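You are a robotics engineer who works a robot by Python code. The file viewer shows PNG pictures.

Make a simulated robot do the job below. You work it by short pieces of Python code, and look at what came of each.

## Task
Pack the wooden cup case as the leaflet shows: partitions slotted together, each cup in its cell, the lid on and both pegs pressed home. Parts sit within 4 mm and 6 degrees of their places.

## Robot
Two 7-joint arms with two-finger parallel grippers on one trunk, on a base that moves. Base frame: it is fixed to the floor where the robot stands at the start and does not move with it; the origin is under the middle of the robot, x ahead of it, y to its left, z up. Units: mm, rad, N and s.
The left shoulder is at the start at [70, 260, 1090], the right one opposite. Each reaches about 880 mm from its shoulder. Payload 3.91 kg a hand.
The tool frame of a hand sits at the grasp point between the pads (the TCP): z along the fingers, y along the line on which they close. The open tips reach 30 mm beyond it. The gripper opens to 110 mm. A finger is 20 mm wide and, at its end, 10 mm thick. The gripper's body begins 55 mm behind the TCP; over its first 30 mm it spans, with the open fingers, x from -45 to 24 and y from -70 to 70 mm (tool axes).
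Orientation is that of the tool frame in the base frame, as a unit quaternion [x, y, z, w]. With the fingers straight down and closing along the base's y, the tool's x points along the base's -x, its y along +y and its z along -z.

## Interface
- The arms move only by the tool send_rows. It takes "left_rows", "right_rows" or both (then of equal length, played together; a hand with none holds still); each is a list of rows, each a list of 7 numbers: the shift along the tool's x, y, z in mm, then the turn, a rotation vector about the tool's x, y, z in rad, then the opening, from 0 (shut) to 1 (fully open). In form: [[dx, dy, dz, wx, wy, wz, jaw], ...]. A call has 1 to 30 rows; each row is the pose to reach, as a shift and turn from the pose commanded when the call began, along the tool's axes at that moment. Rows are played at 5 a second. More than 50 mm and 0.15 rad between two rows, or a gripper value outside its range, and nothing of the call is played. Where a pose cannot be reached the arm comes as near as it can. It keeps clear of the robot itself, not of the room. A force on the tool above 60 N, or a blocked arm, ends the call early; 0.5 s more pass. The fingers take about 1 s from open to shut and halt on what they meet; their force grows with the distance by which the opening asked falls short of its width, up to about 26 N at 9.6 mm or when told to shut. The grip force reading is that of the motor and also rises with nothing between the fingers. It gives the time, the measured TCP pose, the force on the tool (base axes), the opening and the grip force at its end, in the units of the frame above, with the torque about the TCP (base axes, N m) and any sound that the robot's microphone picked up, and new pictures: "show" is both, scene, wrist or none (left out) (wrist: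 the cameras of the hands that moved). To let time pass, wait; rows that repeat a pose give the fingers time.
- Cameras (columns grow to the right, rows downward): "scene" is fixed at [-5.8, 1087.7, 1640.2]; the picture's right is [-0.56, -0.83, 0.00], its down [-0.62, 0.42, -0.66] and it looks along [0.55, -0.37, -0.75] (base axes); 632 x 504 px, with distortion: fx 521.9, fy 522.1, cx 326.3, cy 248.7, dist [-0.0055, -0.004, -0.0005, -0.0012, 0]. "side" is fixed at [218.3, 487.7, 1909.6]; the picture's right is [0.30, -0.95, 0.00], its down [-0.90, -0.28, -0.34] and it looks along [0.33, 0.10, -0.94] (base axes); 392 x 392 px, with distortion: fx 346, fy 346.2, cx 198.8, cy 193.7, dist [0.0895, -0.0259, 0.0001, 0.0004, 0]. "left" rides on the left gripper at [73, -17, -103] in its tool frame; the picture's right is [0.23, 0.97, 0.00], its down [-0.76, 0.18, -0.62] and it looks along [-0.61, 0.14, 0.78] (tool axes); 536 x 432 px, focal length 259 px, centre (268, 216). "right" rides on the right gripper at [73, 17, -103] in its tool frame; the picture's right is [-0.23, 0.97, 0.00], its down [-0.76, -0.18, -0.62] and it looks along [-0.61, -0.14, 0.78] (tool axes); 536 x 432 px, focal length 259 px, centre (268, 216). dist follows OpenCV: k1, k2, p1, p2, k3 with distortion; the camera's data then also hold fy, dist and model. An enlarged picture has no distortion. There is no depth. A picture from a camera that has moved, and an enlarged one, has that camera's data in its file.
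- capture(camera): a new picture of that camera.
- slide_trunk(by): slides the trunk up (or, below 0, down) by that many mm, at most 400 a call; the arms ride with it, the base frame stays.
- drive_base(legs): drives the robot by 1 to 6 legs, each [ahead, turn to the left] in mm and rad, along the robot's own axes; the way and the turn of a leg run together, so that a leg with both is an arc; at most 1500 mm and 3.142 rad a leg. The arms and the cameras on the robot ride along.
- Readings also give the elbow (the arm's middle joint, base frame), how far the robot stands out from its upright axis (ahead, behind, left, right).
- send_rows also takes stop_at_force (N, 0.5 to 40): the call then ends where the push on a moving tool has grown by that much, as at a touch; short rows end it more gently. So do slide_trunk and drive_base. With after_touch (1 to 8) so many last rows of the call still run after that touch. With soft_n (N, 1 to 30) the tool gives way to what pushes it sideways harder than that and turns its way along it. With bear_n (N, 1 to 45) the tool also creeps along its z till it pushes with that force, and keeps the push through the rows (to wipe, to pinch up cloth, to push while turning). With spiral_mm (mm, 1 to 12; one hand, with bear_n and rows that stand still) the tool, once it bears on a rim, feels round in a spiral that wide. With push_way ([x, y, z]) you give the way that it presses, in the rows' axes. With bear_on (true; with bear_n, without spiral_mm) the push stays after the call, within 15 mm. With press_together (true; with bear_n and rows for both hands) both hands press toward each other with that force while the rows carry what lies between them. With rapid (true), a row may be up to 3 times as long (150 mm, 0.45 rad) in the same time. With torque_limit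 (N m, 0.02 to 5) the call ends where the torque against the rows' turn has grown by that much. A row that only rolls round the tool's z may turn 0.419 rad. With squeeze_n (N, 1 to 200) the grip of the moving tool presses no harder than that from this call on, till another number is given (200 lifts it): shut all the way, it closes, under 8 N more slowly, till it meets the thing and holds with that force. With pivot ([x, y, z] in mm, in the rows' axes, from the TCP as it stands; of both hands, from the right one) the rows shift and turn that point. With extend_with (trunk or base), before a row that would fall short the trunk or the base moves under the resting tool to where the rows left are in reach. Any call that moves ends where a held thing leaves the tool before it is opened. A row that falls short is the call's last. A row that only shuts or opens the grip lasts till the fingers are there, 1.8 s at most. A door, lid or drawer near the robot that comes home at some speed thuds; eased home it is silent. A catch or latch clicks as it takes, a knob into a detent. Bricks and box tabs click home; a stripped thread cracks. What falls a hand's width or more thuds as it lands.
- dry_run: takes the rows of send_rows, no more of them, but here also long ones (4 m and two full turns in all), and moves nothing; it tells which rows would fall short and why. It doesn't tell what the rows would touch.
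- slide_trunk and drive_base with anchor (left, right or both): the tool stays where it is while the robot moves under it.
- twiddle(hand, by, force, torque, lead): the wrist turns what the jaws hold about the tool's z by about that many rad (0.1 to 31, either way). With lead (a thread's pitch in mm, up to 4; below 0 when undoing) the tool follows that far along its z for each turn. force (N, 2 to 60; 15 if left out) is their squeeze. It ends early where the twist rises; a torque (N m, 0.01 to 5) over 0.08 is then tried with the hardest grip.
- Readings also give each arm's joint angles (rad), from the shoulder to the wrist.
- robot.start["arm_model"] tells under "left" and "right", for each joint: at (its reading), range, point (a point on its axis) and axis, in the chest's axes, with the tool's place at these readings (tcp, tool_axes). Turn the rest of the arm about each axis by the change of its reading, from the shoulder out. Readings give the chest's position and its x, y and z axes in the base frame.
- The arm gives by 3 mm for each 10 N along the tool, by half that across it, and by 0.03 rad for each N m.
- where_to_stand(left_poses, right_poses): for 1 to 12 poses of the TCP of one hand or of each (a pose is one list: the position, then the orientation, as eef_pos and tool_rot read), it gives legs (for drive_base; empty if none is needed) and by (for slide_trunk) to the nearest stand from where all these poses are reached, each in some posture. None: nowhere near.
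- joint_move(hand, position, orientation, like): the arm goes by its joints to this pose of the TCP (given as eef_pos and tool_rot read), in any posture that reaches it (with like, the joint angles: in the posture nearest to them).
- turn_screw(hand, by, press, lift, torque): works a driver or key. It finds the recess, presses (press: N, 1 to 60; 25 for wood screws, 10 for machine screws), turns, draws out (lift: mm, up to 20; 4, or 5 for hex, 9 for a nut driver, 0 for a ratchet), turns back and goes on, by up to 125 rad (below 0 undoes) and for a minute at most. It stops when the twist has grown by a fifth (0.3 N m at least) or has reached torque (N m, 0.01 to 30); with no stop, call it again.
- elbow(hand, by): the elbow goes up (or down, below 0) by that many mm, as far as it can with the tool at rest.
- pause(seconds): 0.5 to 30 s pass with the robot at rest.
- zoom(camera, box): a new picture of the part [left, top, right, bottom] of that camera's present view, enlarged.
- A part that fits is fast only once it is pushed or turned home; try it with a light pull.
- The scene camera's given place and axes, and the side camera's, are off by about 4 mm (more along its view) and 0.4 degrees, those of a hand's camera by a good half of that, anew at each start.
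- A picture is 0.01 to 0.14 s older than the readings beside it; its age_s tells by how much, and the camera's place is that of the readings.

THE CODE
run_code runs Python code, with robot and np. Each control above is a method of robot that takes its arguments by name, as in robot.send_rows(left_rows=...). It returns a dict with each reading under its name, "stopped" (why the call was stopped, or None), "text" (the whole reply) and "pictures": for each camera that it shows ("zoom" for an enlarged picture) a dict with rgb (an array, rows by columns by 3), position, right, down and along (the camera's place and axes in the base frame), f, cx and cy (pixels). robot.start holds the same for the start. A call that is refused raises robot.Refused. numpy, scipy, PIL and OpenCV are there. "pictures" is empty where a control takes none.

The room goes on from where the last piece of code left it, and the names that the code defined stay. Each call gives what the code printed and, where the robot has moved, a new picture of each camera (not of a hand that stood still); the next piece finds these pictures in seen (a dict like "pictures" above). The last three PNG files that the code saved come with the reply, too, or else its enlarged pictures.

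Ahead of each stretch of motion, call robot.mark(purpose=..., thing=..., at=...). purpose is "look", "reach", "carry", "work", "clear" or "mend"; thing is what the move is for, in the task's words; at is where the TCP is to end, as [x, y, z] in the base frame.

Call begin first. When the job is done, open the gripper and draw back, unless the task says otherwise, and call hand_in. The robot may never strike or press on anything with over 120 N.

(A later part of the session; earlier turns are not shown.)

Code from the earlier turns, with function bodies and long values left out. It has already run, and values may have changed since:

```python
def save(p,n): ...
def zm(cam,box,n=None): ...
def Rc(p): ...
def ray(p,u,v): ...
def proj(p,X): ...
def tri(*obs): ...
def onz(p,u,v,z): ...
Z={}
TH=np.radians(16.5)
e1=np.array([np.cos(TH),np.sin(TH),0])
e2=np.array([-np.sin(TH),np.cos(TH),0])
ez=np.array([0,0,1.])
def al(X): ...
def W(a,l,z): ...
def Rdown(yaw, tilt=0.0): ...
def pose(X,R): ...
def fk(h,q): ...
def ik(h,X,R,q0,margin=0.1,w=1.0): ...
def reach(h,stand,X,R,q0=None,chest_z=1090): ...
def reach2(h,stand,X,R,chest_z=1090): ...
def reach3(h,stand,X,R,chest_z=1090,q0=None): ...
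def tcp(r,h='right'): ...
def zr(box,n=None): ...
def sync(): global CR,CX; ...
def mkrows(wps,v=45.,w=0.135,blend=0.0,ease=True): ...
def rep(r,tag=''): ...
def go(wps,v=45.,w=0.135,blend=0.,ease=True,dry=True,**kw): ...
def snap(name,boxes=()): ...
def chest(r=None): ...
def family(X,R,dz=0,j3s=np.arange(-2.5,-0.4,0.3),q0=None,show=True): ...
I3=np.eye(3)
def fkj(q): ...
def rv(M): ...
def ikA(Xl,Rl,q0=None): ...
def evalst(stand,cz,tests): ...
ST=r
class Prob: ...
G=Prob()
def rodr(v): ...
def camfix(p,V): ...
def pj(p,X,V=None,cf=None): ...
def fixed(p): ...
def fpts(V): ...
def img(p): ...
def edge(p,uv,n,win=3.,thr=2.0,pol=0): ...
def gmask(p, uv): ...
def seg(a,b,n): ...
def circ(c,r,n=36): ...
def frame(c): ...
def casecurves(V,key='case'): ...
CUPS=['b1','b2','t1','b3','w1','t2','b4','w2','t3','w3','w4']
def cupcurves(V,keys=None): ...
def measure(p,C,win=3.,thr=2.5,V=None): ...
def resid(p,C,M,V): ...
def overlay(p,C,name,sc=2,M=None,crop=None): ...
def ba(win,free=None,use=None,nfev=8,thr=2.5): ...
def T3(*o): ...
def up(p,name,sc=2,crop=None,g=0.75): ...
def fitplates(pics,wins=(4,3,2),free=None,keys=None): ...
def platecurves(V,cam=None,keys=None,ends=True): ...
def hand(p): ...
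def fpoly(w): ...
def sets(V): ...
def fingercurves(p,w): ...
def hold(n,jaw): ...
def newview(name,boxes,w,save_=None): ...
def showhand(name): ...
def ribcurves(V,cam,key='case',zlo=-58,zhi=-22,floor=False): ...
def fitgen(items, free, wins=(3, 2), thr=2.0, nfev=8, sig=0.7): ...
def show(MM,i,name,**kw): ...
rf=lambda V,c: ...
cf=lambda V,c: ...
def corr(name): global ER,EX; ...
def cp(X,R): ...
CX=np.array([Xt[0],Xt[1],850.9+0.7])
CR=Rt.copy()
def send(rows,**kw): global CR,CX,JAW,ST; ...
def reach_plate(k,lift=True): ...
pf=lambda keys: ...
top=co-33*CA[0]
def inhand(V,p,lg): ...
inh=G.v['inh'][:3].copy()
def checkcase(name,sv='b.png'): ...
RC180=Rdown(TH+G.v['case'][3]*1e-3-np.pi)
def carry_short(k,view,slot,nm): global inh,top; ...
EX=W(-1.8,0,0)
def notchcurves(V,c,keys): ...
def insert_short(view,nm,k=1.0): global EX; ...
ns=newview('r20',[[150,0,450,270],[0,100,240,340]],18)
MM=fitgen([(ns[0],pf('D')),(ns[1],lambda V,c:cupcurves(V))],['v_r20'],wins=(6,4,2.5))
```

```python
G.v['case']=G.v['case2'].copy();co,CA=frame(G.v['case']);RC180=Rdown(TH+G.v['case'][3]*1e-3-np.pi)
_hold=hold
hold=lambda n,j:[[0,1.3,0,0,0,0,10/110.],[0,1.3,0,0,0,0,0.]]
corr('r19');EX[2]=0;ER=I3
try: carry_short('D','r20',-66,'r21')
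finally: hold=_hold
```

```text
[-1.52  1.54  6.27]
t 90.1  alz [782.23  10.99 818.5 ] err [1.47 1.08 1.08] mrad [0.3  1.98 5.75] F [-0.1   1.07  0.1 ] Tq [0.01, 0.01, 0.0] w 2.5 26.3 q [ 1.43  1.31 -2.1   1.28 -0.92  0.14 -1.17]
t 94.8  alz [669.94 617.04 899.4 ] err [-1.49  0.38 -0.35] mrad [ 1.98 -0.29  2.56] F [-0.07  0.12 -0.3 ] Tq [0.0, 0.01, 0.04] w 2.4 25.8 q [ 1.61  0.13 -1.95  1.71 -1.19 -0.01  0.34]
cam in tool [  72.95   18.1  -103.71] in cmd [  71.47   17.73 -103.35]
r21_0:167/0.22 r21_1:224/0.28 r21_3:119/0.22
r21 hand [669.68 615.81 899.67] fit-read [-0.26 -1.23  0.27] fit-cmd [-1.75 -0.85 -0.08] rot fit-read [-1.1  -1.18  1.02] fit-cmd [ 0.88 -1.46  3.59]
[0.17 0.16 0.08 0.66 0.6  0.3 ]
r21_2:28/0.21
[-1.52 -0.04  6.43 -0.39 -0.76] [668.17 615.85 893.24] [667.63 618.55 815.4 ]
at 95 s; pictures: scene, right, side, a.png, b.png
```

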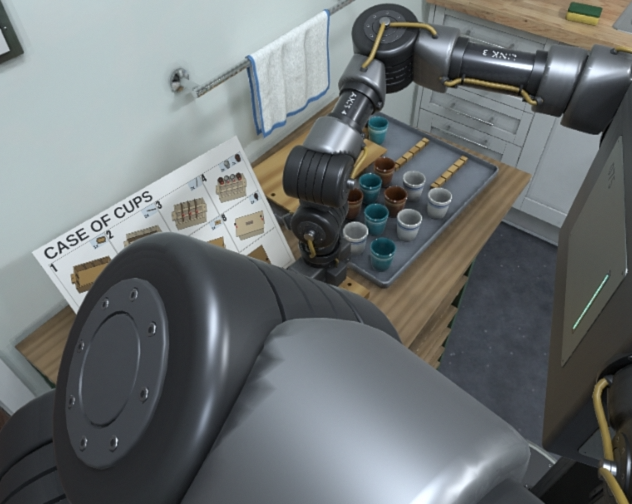

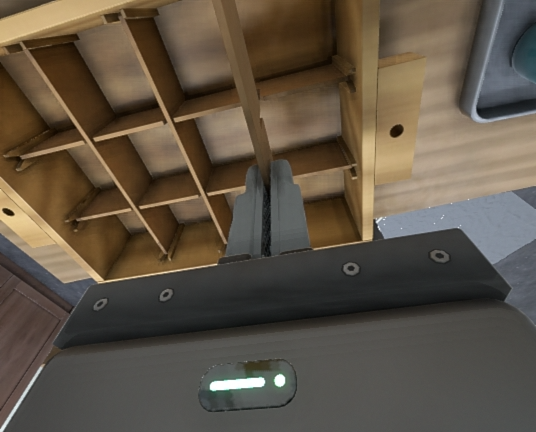

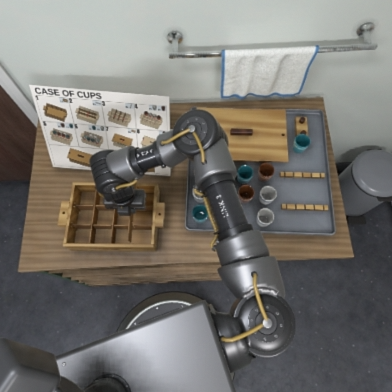

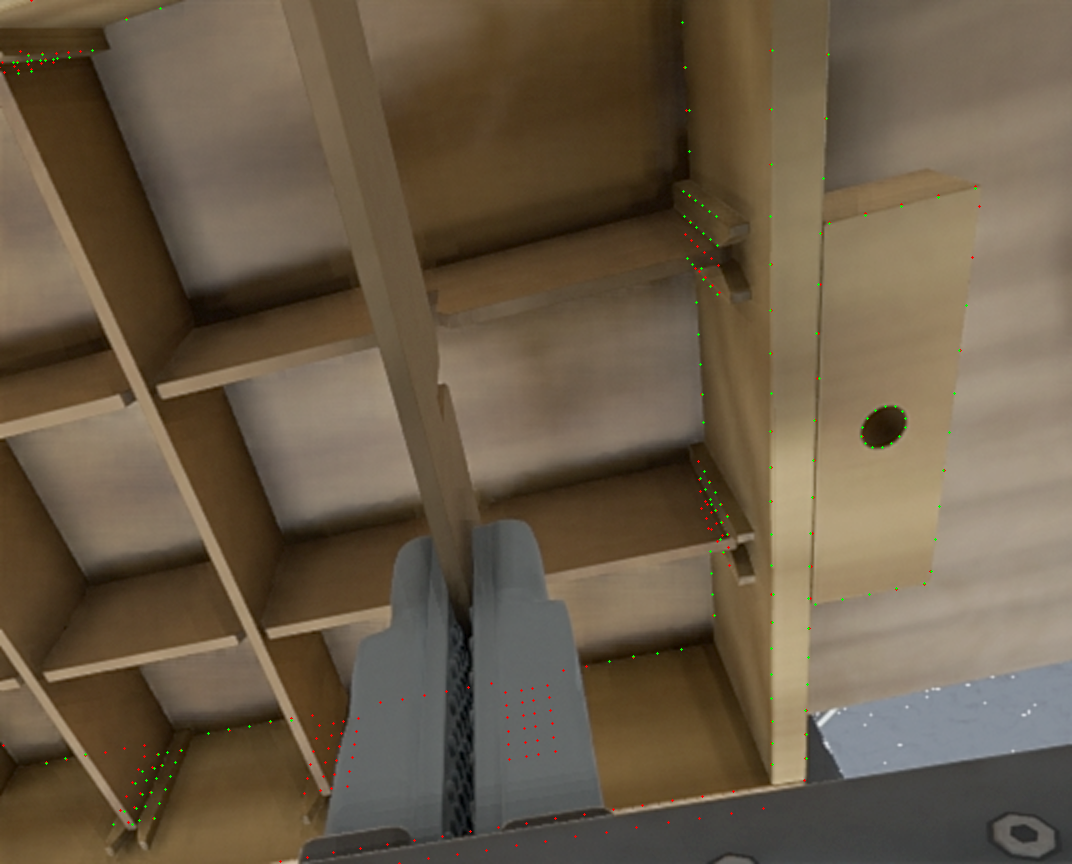

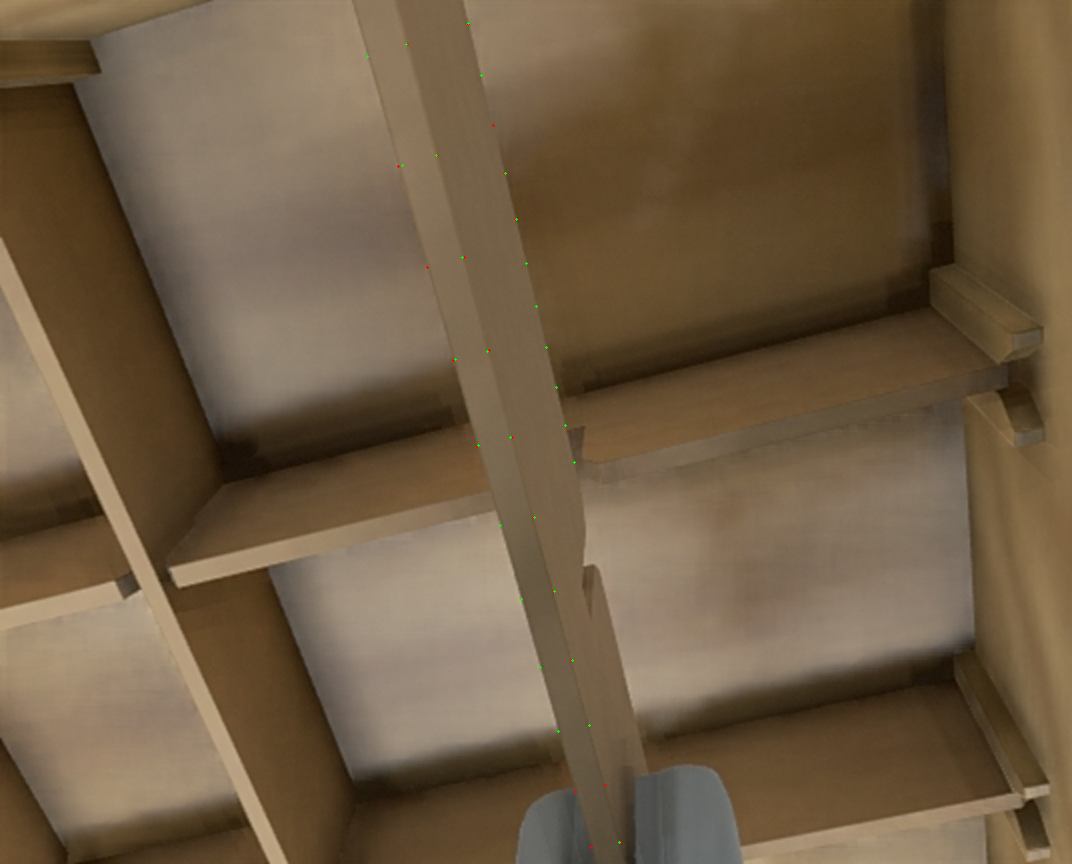

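```python
inh[0]=-1.25;inh[1]=-0.15
insert_short('r21','r22',0.8)
```

```text
t 98.5  alz [668.5  619.24 822.1 ] err [-1.78  0.16  2.86] mrad [1.47 2.5  8.12] F [-0.42 -1.75  5.9 ] Tq [-0.04, 0.0, 0.07] w 2.3 25.9 q [ 1.46  0.1  -2.02  1.55 -1.11 -0.1   0.24]
cam in tool [  75.27   17.77 -103.01] in cmd [  73.89   17.14 -105.66]
r22_0:62/0.40 r22_1:30/0.32 r22_2:87/0.46
r22 hand [669.34 618.91 822.24] fit-read [ 0.84 -0.32  0.14] fit-cmd [-0.94 -0.16  3.  ] rot fit-read [-2.48 -0.23 -3.07] fit-cmd [-1.01  2.28  5.05]
plate top [668.07 619.05 815.98] [667.63 618.55 815.4 ]
at 99 s; pictures: scene, right, side, 211_zoom.png, 212_zoom.png, 213_zoom.png
```

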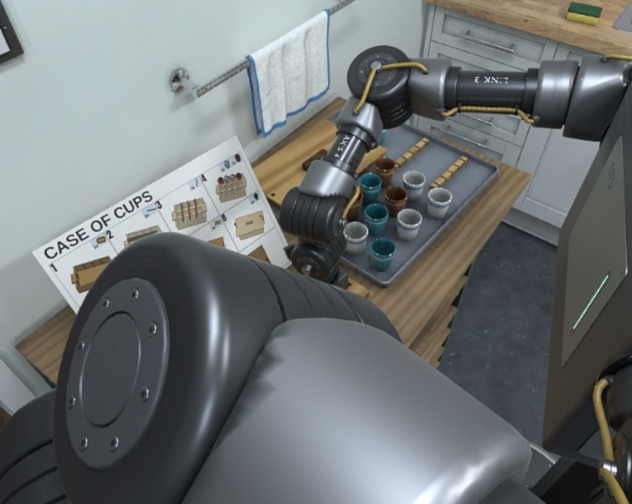

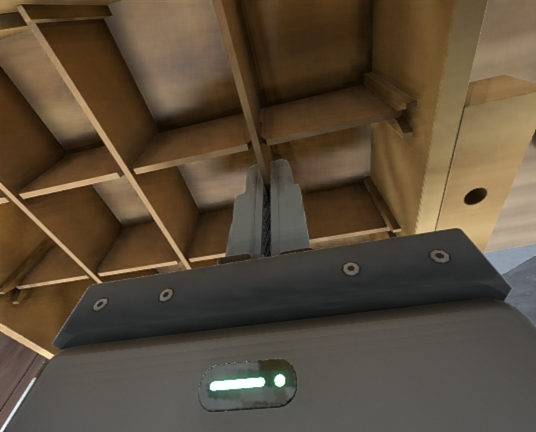

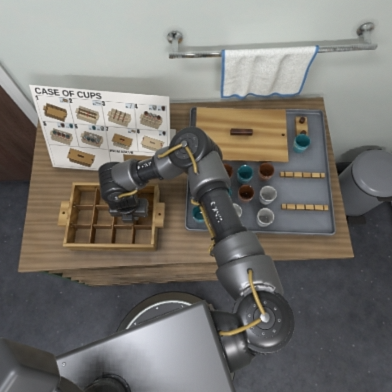

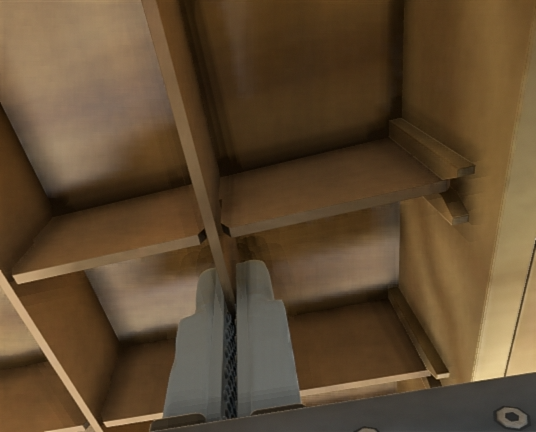

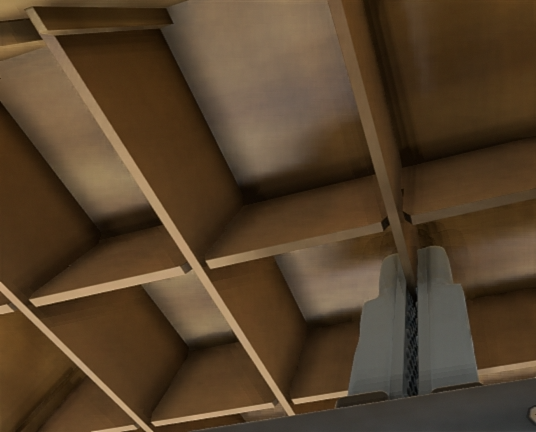

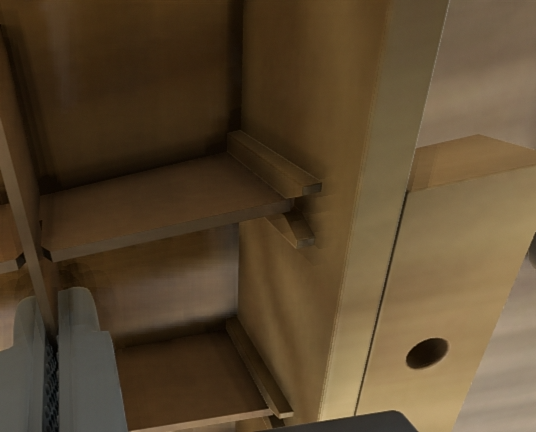

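```python
p=Z['sc_cups'];q=fixed(p)
def prof(pn,k,pts):
    q=fixed(Z[pn]);c=np.array([*G.v['c_'+k],0])
    for u,v in pts:
        o,d=ray(q,u+.5,v+.5);t=((c-o)[:2]@d[:2])/(d[:2]@d[:2]);X=o+t*d
        print(k,'r %.1f z %.1f'%(np.linalg.norm((X-c)[:2]),X[2]))
def cupwire(k,prof_):
    return {f'{i}':(circ([*G.v['c_'+k],z],r,48),0) for i,(r,z) in enumerate(prof_)}
pr=[(27,826),(25.6,810),(24.2,795),(22.8,780),(21.3,765)]
Z['sc_t3']=dict(zm('scene',[345,215,415,280]));Z['sc_t3'].update(cam='scene',view='scene')
Z['sc_w4']=dict(zm('scene',[400,170,470,230]));Z['sc_w4'].update(cam='scene',view='scene')
overlay(Z['sc_t3'],cupwire('t3',pr),'a.png');overlay(Z['r20_1'],cupwire('w2',pr),'b.png');overlay(Z['sc_w4'],cupwire('w4',pr),'c.png')
```

```text
at 99 s; pictures: a.png, b.png, c.png
```

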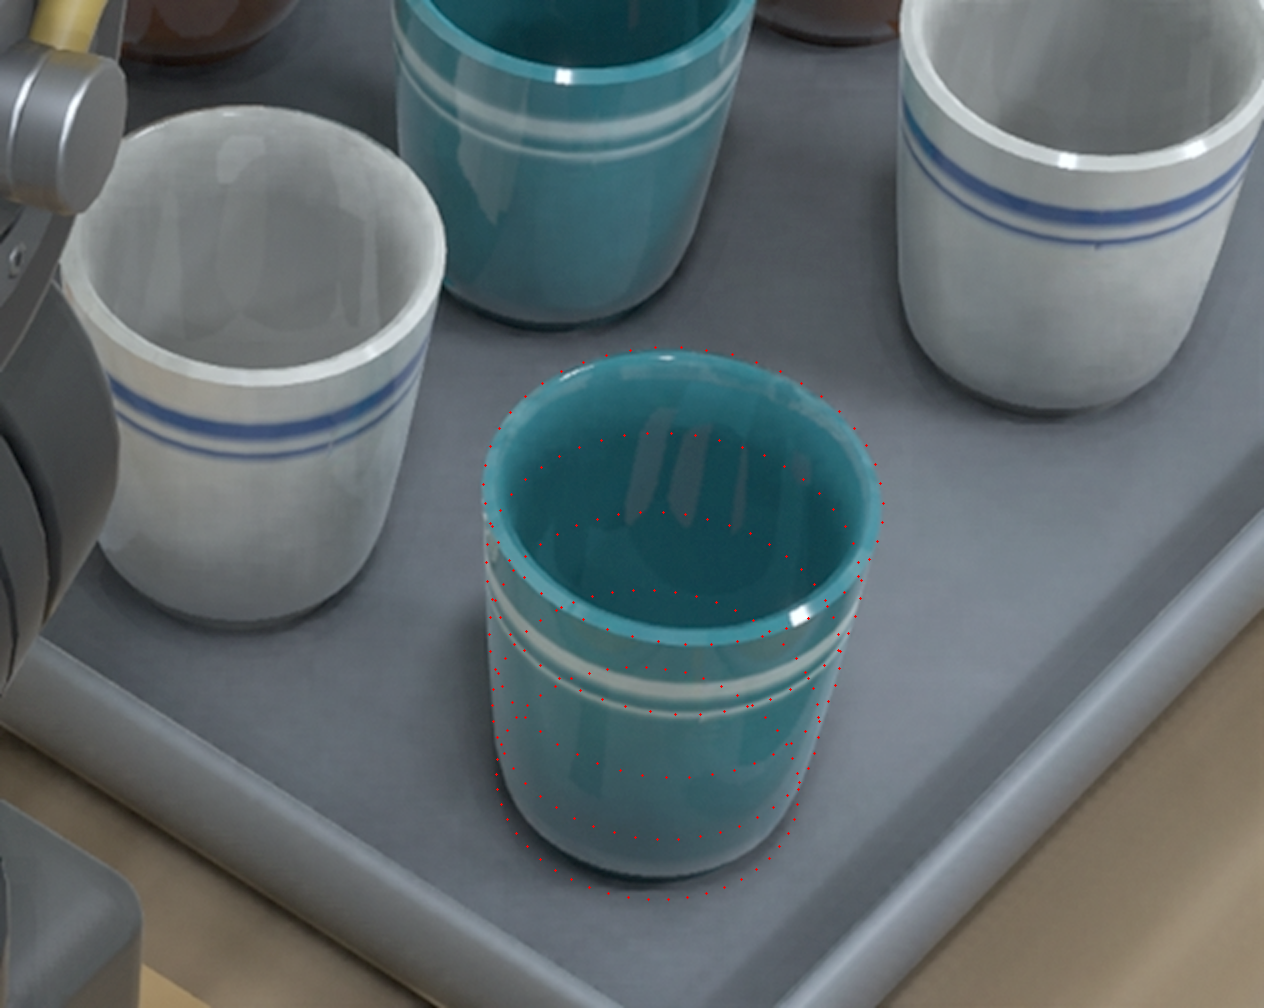

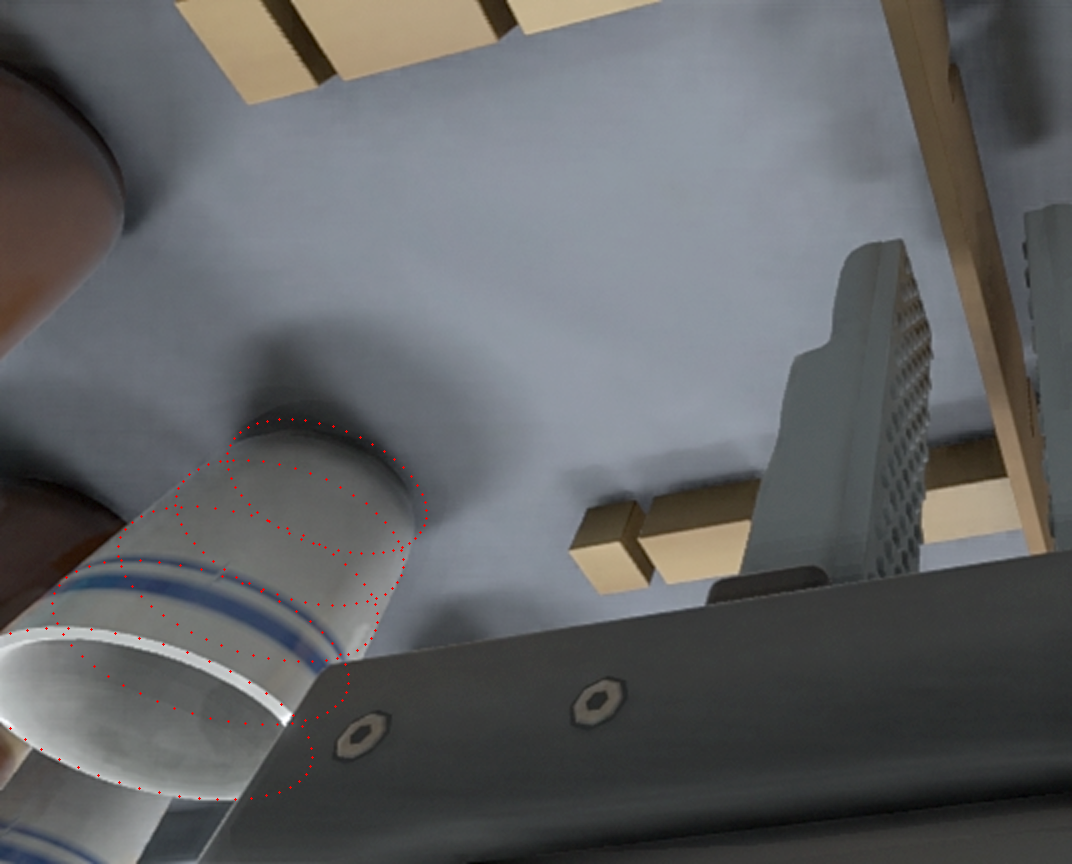

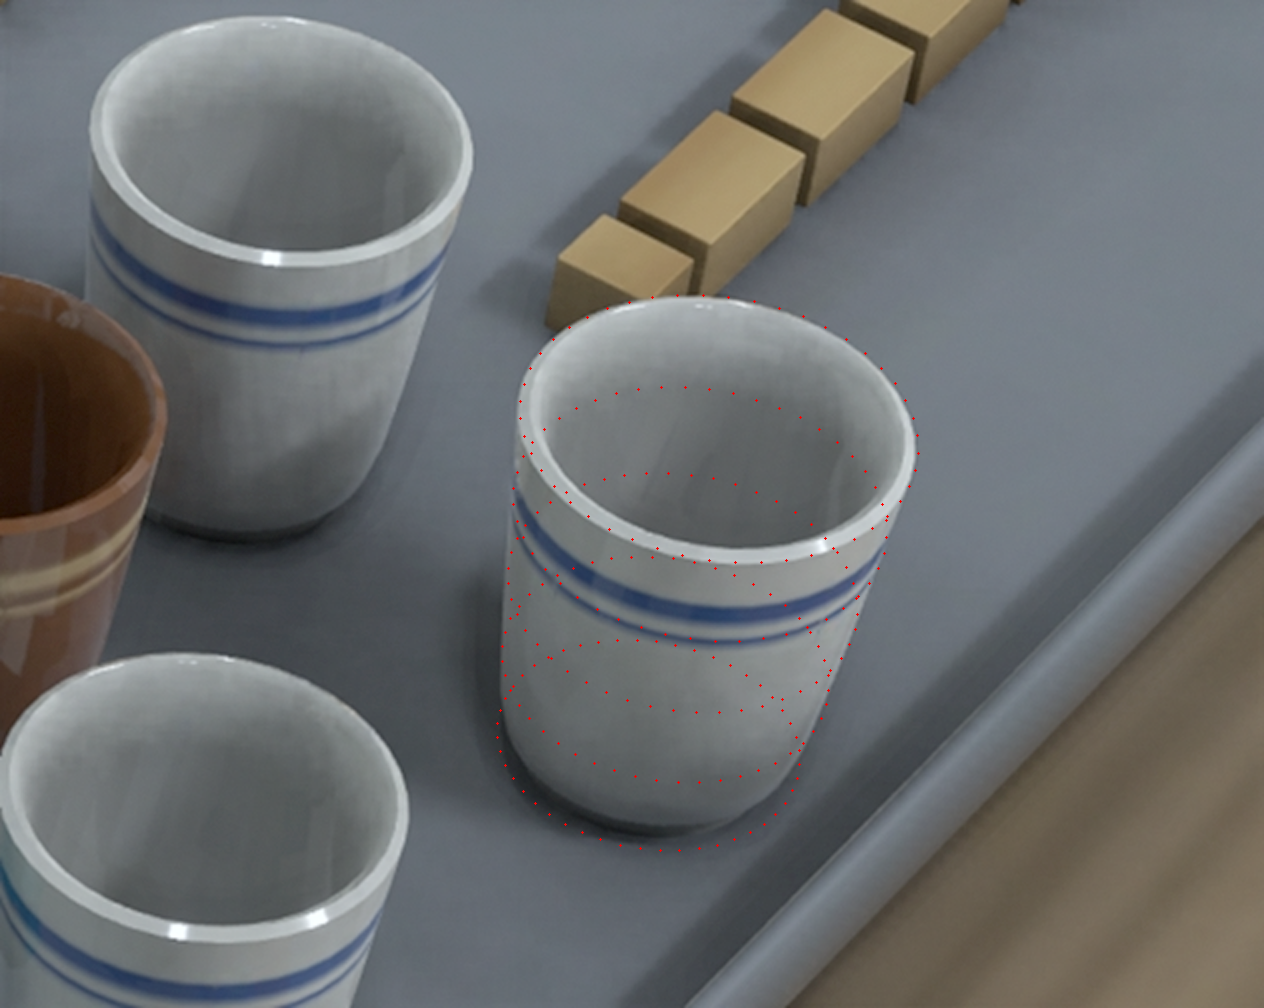

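```python
TT=np.radians(5.2);ZR=827.;DEP=12.
def Rcup(phi,s):
    u=np.cos(np.radians(phi))*e1+np.sin(np.radians(phi))*e2
    z=-ez*np.cos(TT)-u*np.sin(TT);y=s*(u*np.cos(TT)-ez*np.sin(TT));return np.stack([np.cross(y,z),y,z],1),u
def cupgrip(c,phi,s,zr=ZR):
    R,u=Rcup(phi,s);return np.r_[c[:2],zr]+24.5*u-R[:,2]*(30-DEP),R
def reach_cup(k,phi,s,nm,colour,zc=905,first=None):
    global NS
    Xg,Rg=cupgrip(G.v['c_'+k],phi,s)
    robot.mark(purpose='reach',thing=colour+' cup',at=Xg.tolist())
    X0=CX.copy();up_=-CR[:,2]
    w0=[(X0+up_*first,CR,None,25)] if first else [(X0+up_*18,CR,None,14)]
    go(w0+[(np.r_[w0[0][0][:2],zc],CR,20,35),(np.r_[(Xg-Rg[:,2]*40)[:2],zc],Rg,20),(Xg-Rg[:,2]*28,Rg,20,25),(Xg,Rg,20,12)],blend=0.8)
    NS=newview(nm,[[130,30,400,270],[0,0,536,330]],20)
    MM=fitgen([(NS[0],lambda V,c:cupcurves(V,[k])),(NS[1],lambda V,c:cupcurves(V,LEFT))],['v_'+nm],wins=(6,4,2.5))
    X,R=showhand(nm);print('want-have',al(Xg-X),G.sd['v_'+nm]);show(MM,0,'a.png')
    return Xg,Rg,X,R
LEFT=list(CUPS)
robot.mark(purpose='clear',thing='short partition',at=[float(CX[0]),float(CX[1]),890.])
send(hold(1,20))
GR=reach_cup('b1',-135,1,'r23','brown',first=48)
```

```text
t 99.7  alz [668.59 619.52 821.9 ] err [-1.69  0.45  2.66] mrad [1.47 2.5  8.12] F [-0.57 -0.87 -0.6 ] Tq [0.02, 0.0, -0.01] w 20.1 0.1 q [ 1.46  0.1  -2.02  1.55 -1.11 -0.1   0.24]
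t 103.2  alz [809.12 383.07 852.4 ] err [0.68 2.54 7.5 ] mrad [ 14.68 -10.66  -0.18] F [ 2.    2.54 16.5 ] Tq [0.37, -0.19, 0.01] w 21.1 2.7 q [ 1.5   0.76 -1.98  1.65 -1.02 -0.13  0.44]
cam in tool [  74.06   17.1  -104.68] in cmd [  73.02   16.05 -111.41]
r23_0:9/1.55 r23_1:124/0.36
r23 hand [808.69 382.92 853.19] fit-read [-0.42 -0.15  0.79] fit-cmd [0.26 2.39 8.29] rot fit-read [ 0.98 -0.97 -0.59] fit-cmd [ 15.65 -11.63  -0.77]
want-have [-0.26 -2.4  -8.26] [0.18 0.2  0.19 1.35 1.15 1.04]
at 103 s; pictures: scene, right, side, a.png
```

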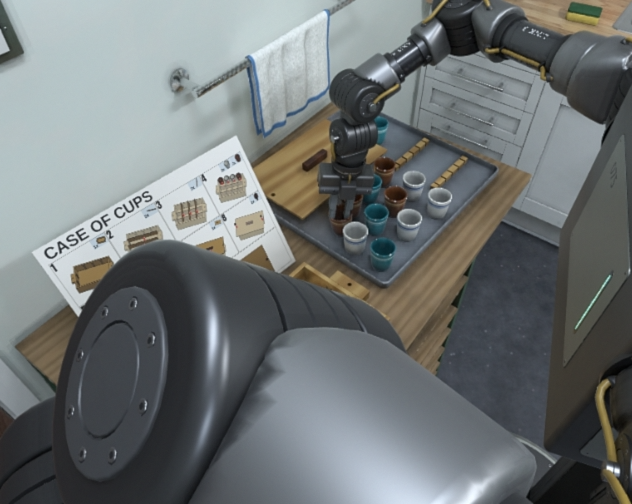

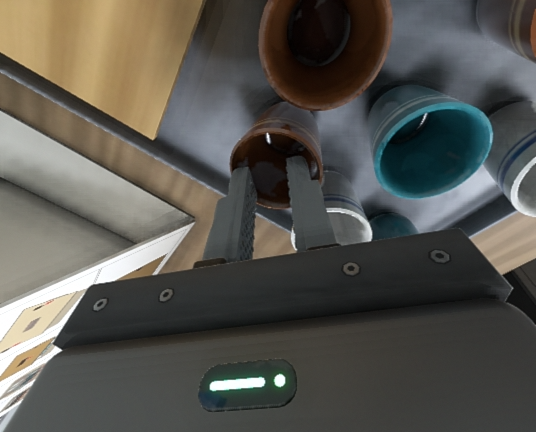

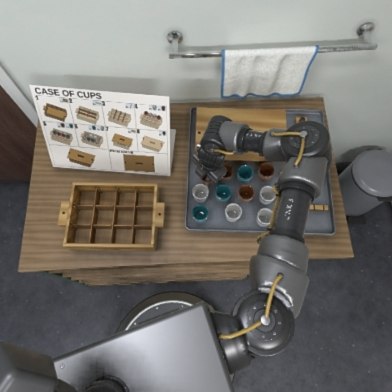

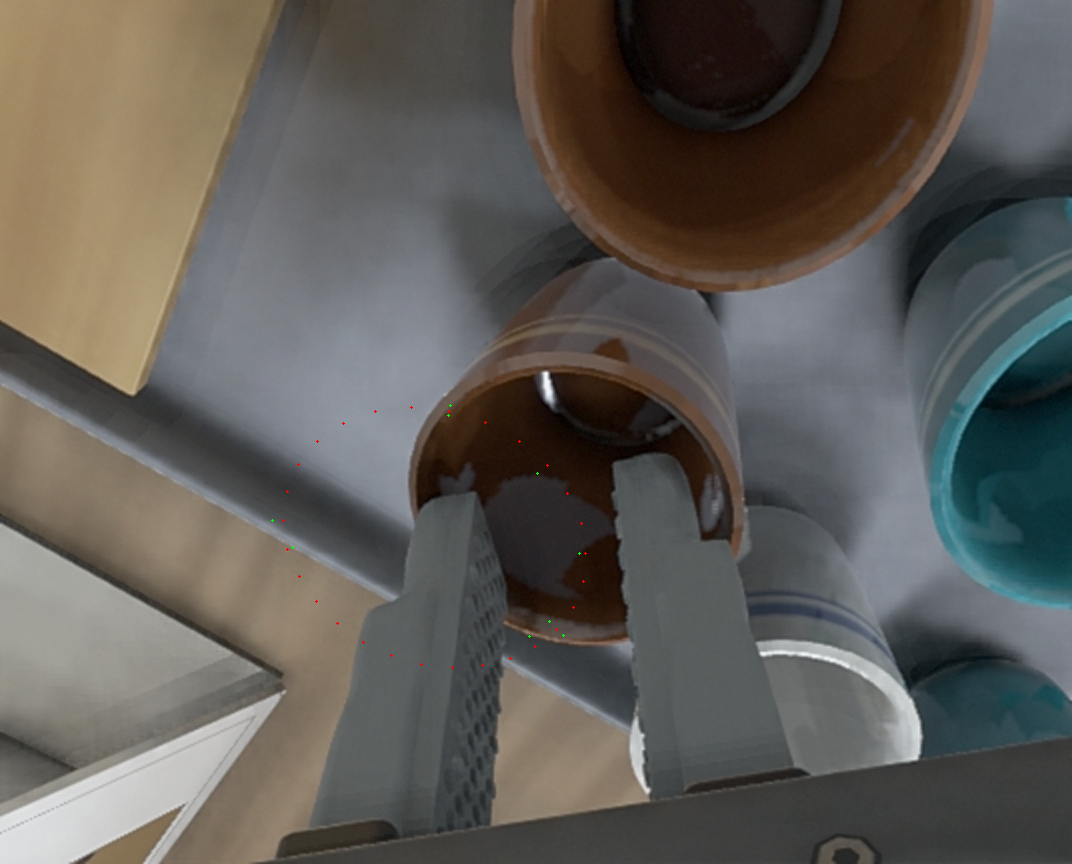

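```python
Z['sc_m']=dict(zm('scene',[300,175,390,260],'a.png'));Z['sc_m'].update(cam='scene',view='scene')
def cupfree(V,key='cf'):
    d=V[key];R=rodr(np.array([d[3],d[4],0])*1e-3);c=circ([0,0,0],V['cup'][0],40)@R.T+d[:3]
    return {'o':(c,V['cup'][1]),'i':(c,-V['cup'][1])}
q=fixed(Z['r23_0'])
pts=np.array([(208,240),(225,205),(280,180),(330,193),(360,225),(369,262),(290,318),(258,311)],float)
G.add('cf',[*(G.v['c_b1']+20*(-e1-e2)[:2]/1.414),826,0,0])
def f(V):
    uv=pj(Z['r23_0'],circ([0,0,0],25.6,720)@rodr(np.array([V['cf'][3],V['cf'][4],0])*1e-3).T+V['cf'][:3])
    return np.array([np.linalg.norm(uv-p_,axis=1).min() for p_ in pts])
G.solve(f,free=['cf'],loss=None);print(al(G.v['cf'][:3]),G.v['cf'][3:])
MM=fitgen([('r23_0',lambda V,c:cupfree(V))],['cf'],wins=(4,3,2));print(al(G.v['cf'][:3]),al([*G.v['cf'][3:],0]),G.sd['cf'],al([*G.v['c_b1'],826]))
show(MM,0,'b.png');overlay(Z['sc_m'],{**cupfree(G.v),**cupwire('b1',[(27,826),(18,765)])},'c.png')
print(ST['text'])
```

```text
[811.54 379.34 825.97] [-62.16  -2.64]
r23_0:43/0.51
[811.88 378.96 826.43] [-141.91   56.99    0.  ] [ 0.17  0.25  0.54 12.17  8.82] [826.92 399.   826.  ]
clock: 103.2
left_eef_pos: [82.1, 1118.2, 1254.7]
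left_tool_rot: [-0.315, 0.949, -0.001, 0.001]
left_force: [-0.1, 0.3, 0.1]
left_ft_torque: [0.02, 0.01, -0.01]
left_gripper_width: 110.1
left_finger_force: 0.1
left_joint angles: [-0.108, 2.403, 0.346, 2.072, -1.222, 0.784, 2.417]
left_elbow: [-156.5, 1033.3, 1535.1]
right_eef_pos: [667.0, 597.1, 852.4]
right_tool_rot: [0.968, -0.246, 0.012, -0.053]
right_force: [1.2, 3.0, 16.5]
right_ft_torque: [0.37, -0.19, 0.01]
right_gripper_width: 21.1
right_finger_force: 2.7
right_joint angles: [1.503, 0.763, -1.976, 1.653, -1.021, -0.129, 0.436]
right_elbow: [631.3, 361.2, 1217.7]
right joints allow a turn about the tool's z of: [2.618, -3.491]
trunk travel left (down, up): [-760.0, 180.0]
robot x, y, heading: [42.1, 547.1, 0.639]
stands out: [586.0, 284.0, 591.0, 580.0]
chest position: [42.2, 549.1, 1252.4]
chest axes: [[0.802, 0.5973, 0.0009], [-0.5973, 0.802, -0.0012], [-0.0014, 0.0004, 1.0]]
at 103 s; pictures: a.png, b.png, c.png
```

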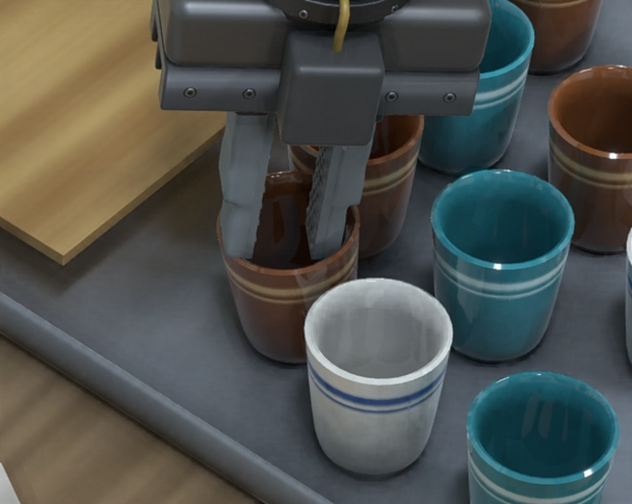

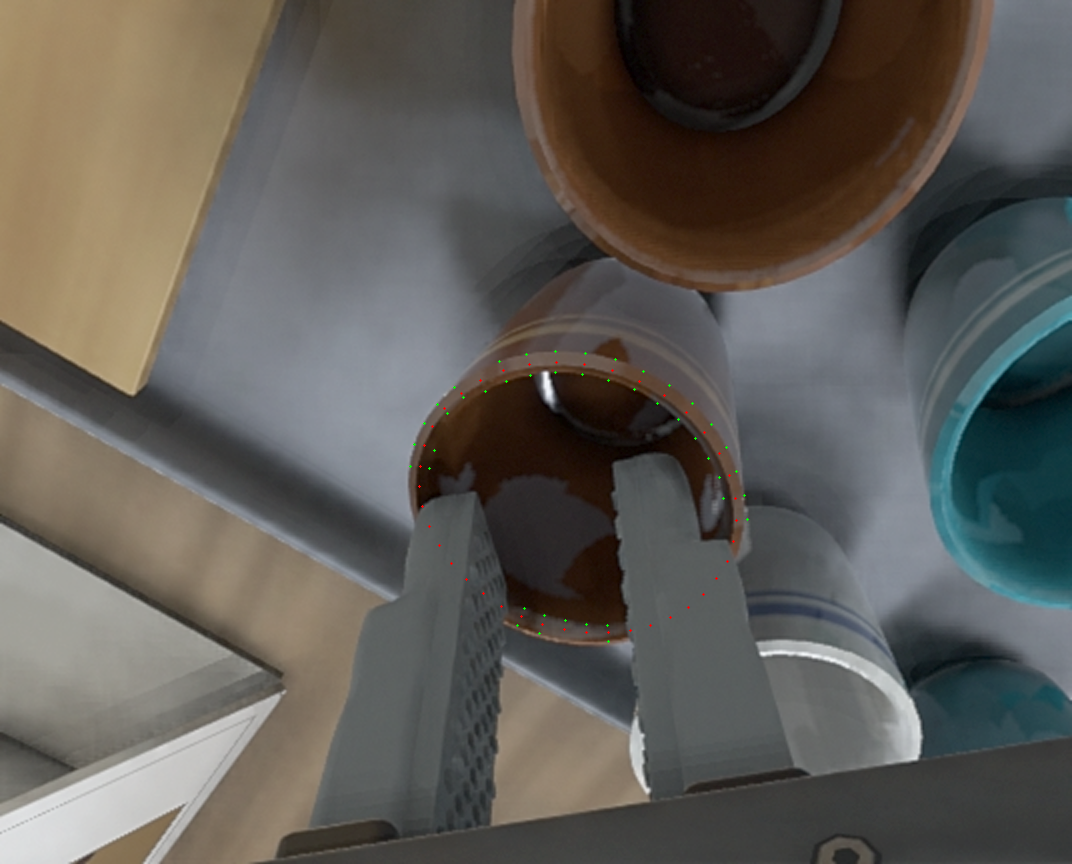

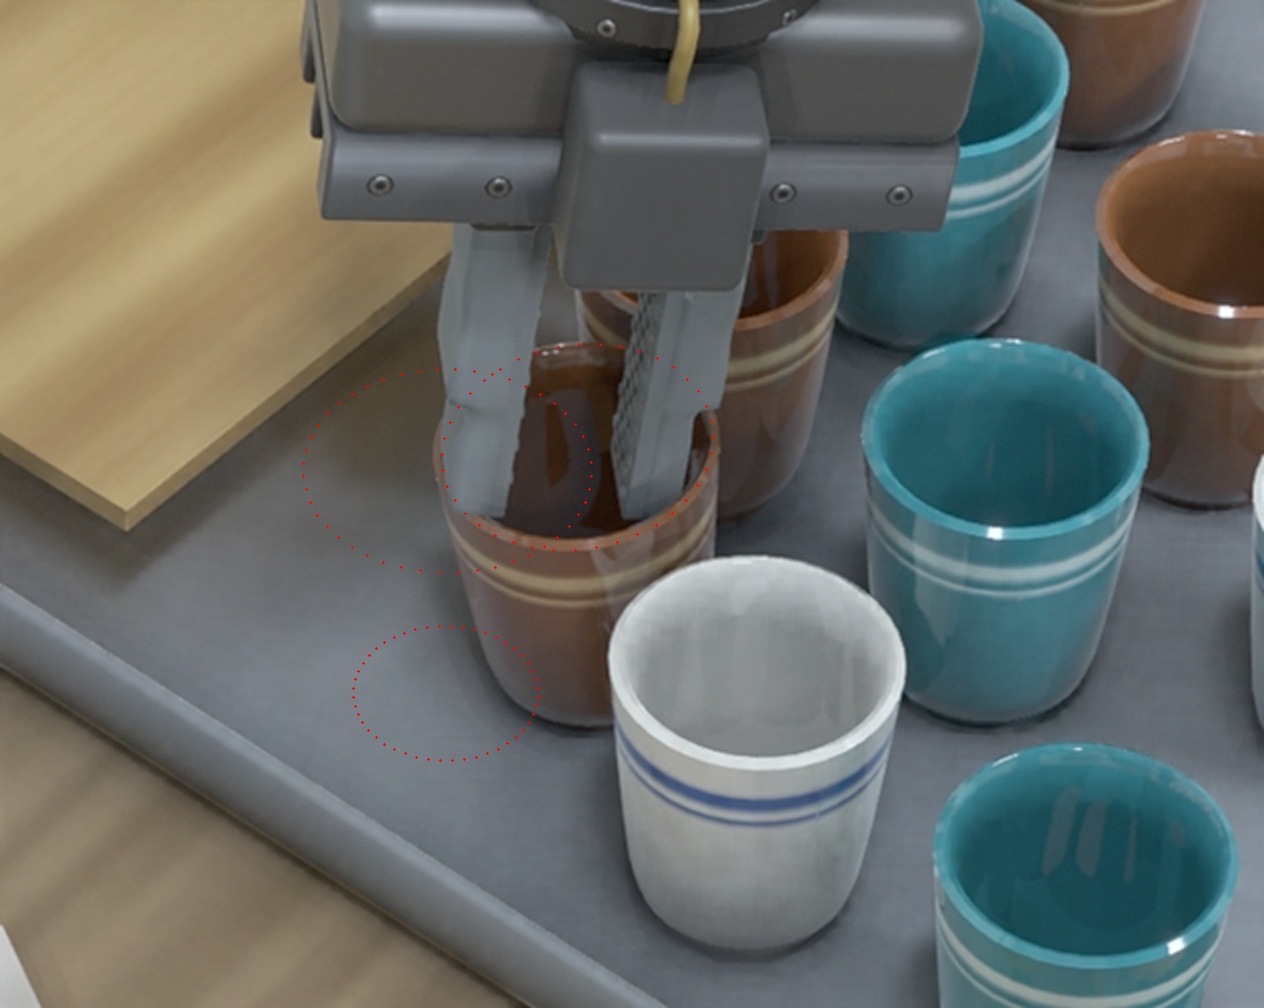

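```python
cnew=W(812,379.5,0)
Xg,Rg=cupgrip(cnew,-135,1)
robot.mark(purpose='mend',thing='brown cup',at=(Xg-Rg[:,2]*26).tolist())
X0=CX.copy()
go([(X0+ez*6,CR,8,3),(X0+ez*28,CR,8,10),(Xg-Rg[:,2]*28,Rg,20,12)])
NS=newview('r24',[[130,30,400,270],[0,0,536,330]],20)
OTH=[k for k in LEFT if k!='b1']
MM=fitgen([(NS[1],lambda V,c:cupcurves(V,OTH))],['v_r24'],wins=(4,2.5));X,R=showhand('r24');show(MM,0,'b.png')
Z['sc_m']=dict(zm('scene',[300,175,390,260]));Z['sc_m'].update(cam='scene',view='scene')
G.v['c_b1']=cnew[:2].copy()
MM=fitgen([(NS[0],lambda V,c:cupcurves(V,['b1'])),('sc_m',lambda V,c:cupcurves(V,['b1']))],['c_b1'],wins=(4,3,2));print(al([*G.v['c_b1'],0]));show(MM,0,'a.png');show(MM,1,'c.png')
```

```text
t 105.8  alz [791.83 359.93 872.7 ] err [ 0.1   0.7  -0.11] mrad [-1.79 -3.19 -0.47] F [0.26 0.86 0.6 ] Tq [0.05, 0.0, 0.01] w 19.7 0.1 q [ 1.54  0.83 -1.97  1.77 -1.09 -0.14  0.47]
cam in tool [  73.     17.18 -104.06] in cmd [  72.21   16.74 -104.13]
r24_1:204/0.45
r24 hand [792.01 359.72 873.93] fit-read [ 0.18 -0.21  1.23] fit-cmd [0.29 0.49 1.12] rot fit-read [ 0.43  0.47 -0.39] fit-cmd [-1.37 -2.71 -0.86]
r24_0:16/0.98 sc_m:14/0.54
[811.27 380.15   0.  ]
at 106 s; pictures: scene, right, side, b.png, a.png, c.png
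```

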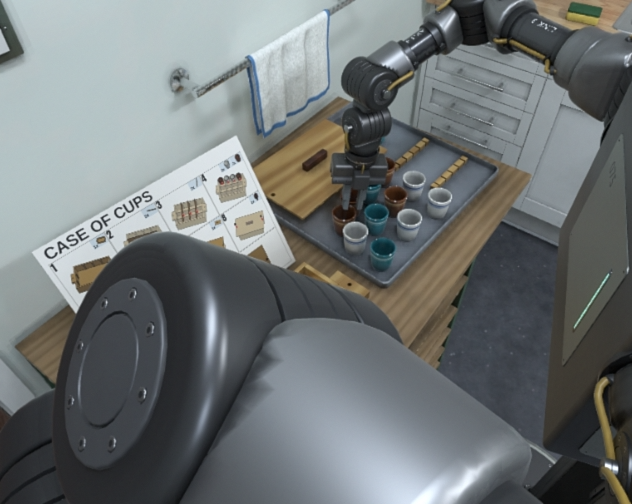

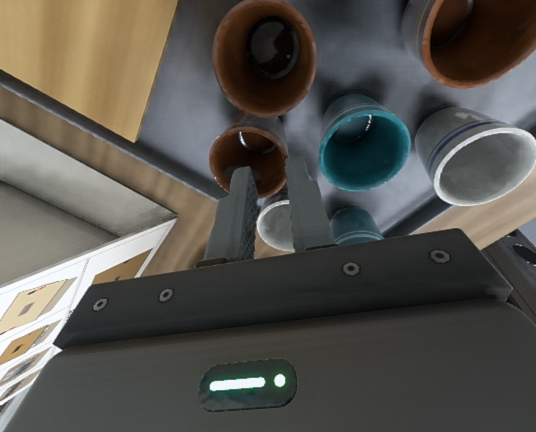

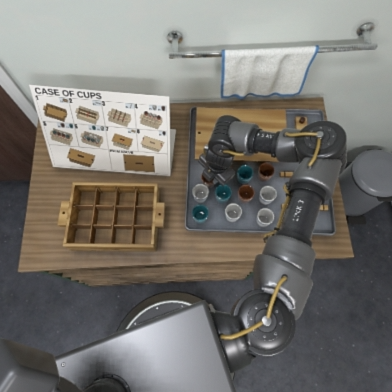

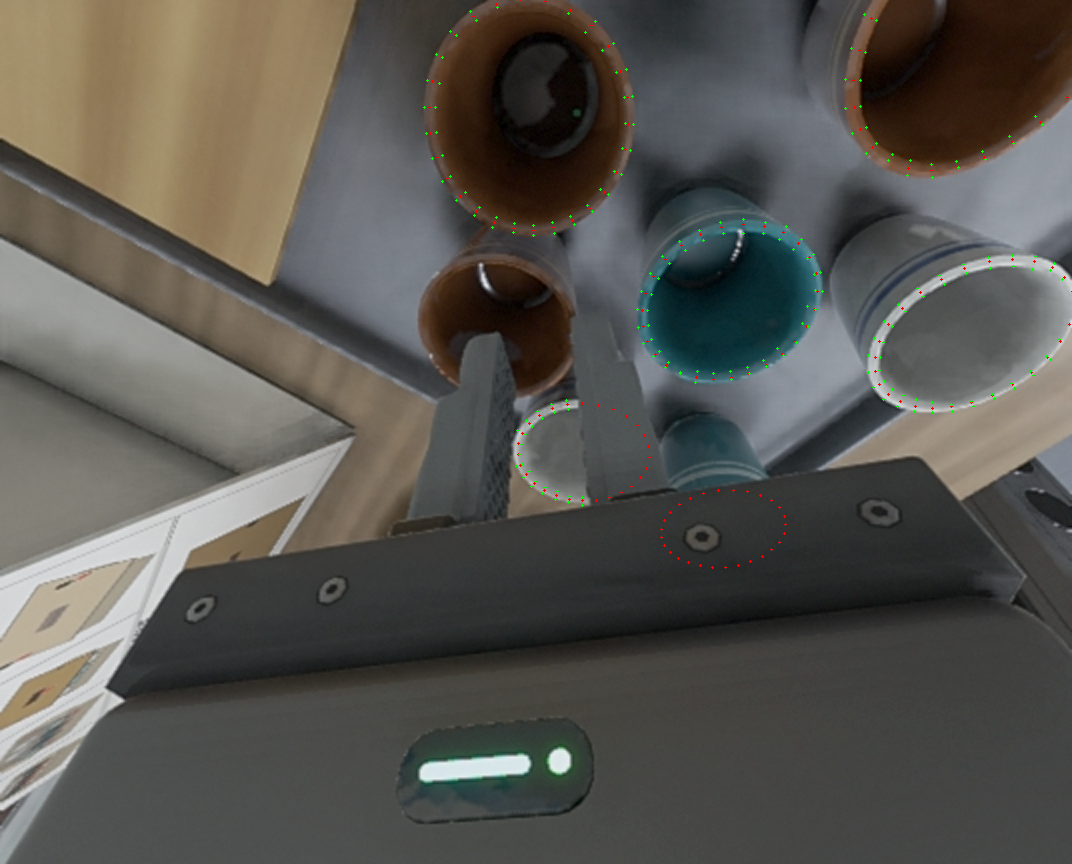

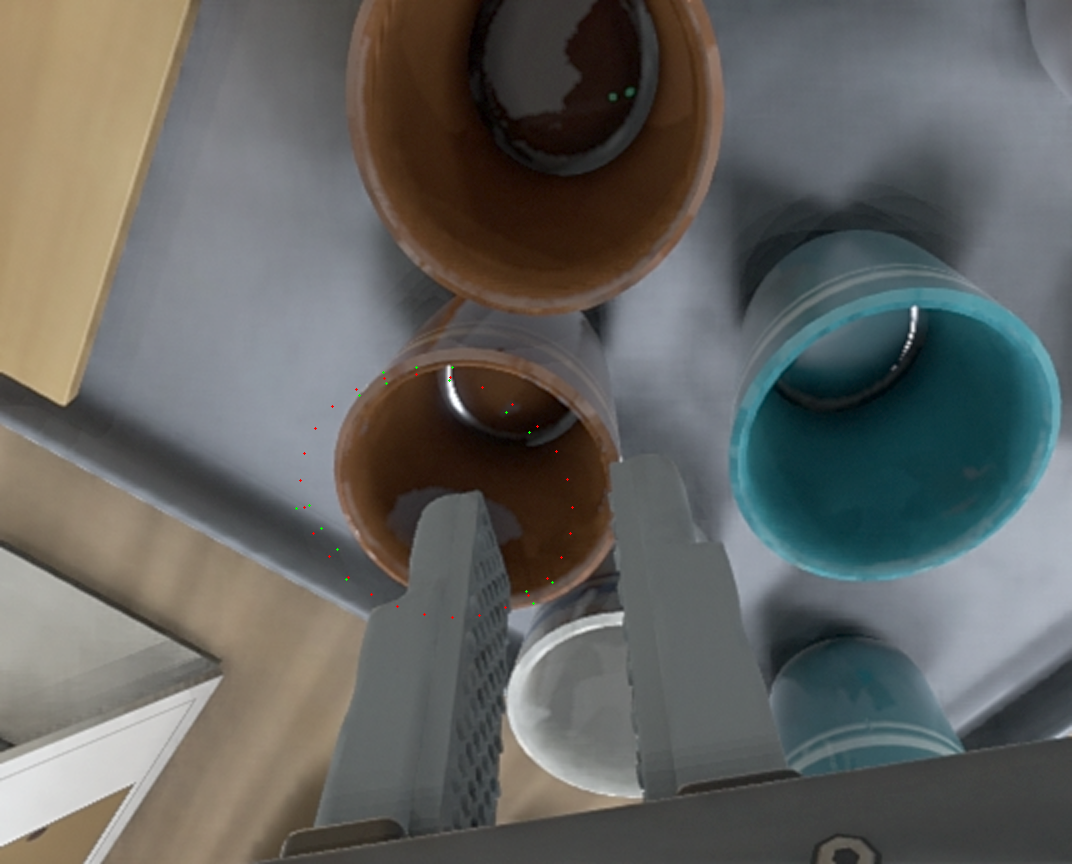

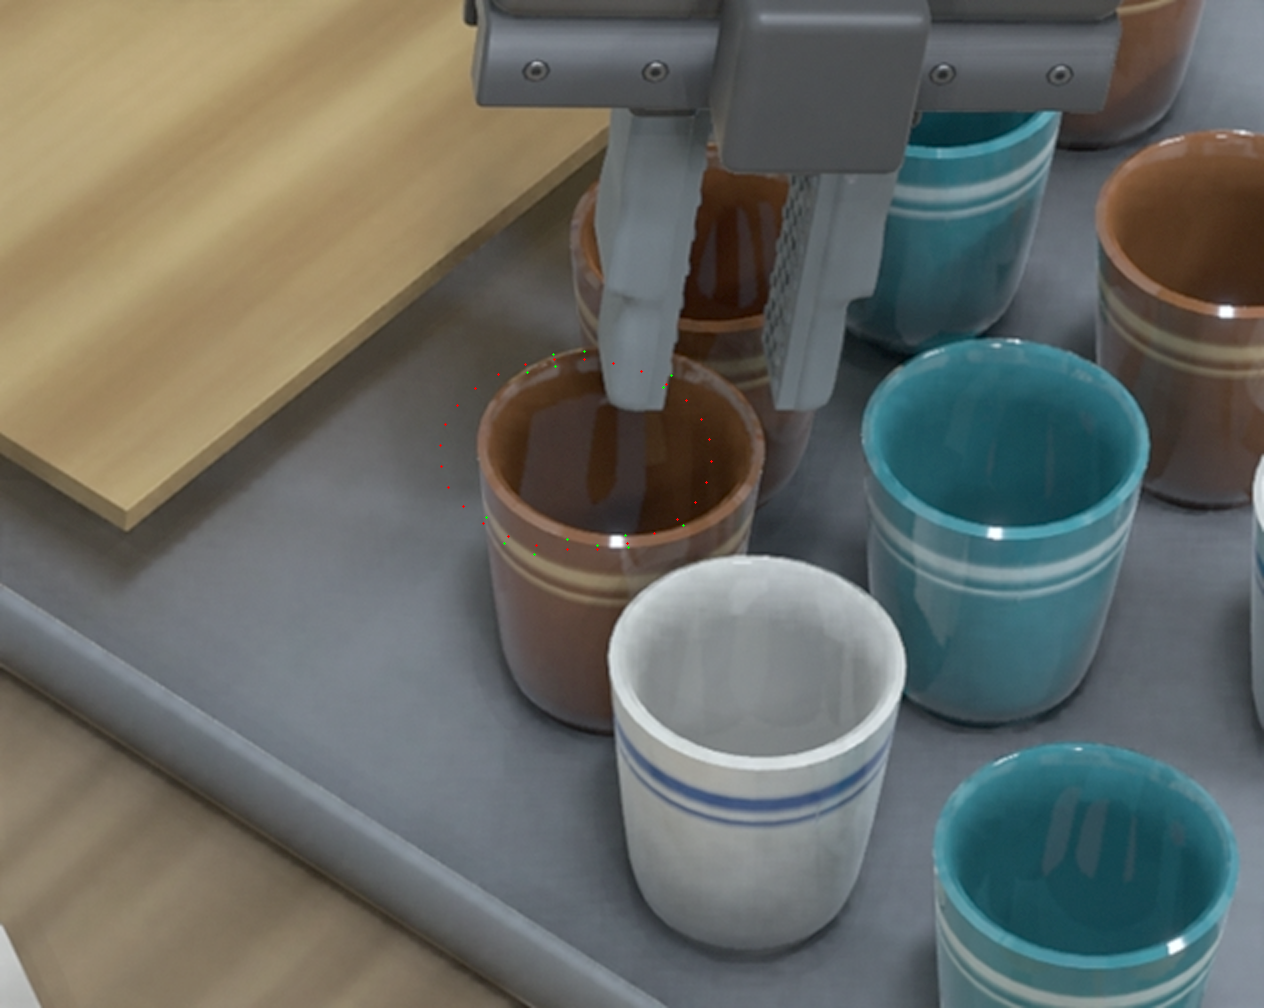

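```python
G.v['c_b1']=onz(fixed(Z['sc_m']),311,224,826)[:2]
MM=fitgen([(NS[0],lambda V,c:cupcurves(V,['b1'])),('sc_m',lambda V,c:cupcurves(V,['b1']))],['c_b1'],wins=(4,3,2,2));print(al([*G.v['c_b1'],0]));show(MM,0,'a.png')
c=al([*G.v['c_b1'],0])[:2]
def clearance(k,phi,w=20):
    c=al([*G.v['c_'+k],0])[:2];u=np.array([np.cos(np.radians(phi)),np.sin(np.radians(phi))]);t=np.array([-u[1],u[0]])
    pts=np.array([c+u*(24.5+r)+t*s for r in(w/2,w/2+10) for s in np.linspace(-10,10,5)])
    return min([(round(float(np.linalg.norm(pts-al([*G.v['c_'+o],0])[:2],axis=1).min()-27),1),o) for o in LEFT if o!=k] or [(99,'')])
for ph in(-135,-125,-145):print(ph,clearance('b1',ph),clearance('b1',ph,14))
```

```text
r24_0:37/0.50 sc_m:50/0.60
[806.13 373.03   0.  ]
-135 (0.9, 't2') (3.9, 't2')
-125 (-0.1, 't2') (2.8, 't2')
-145 (0.6, 't2') (3.6, 't2')
at 106 s; pictures: a.png
```

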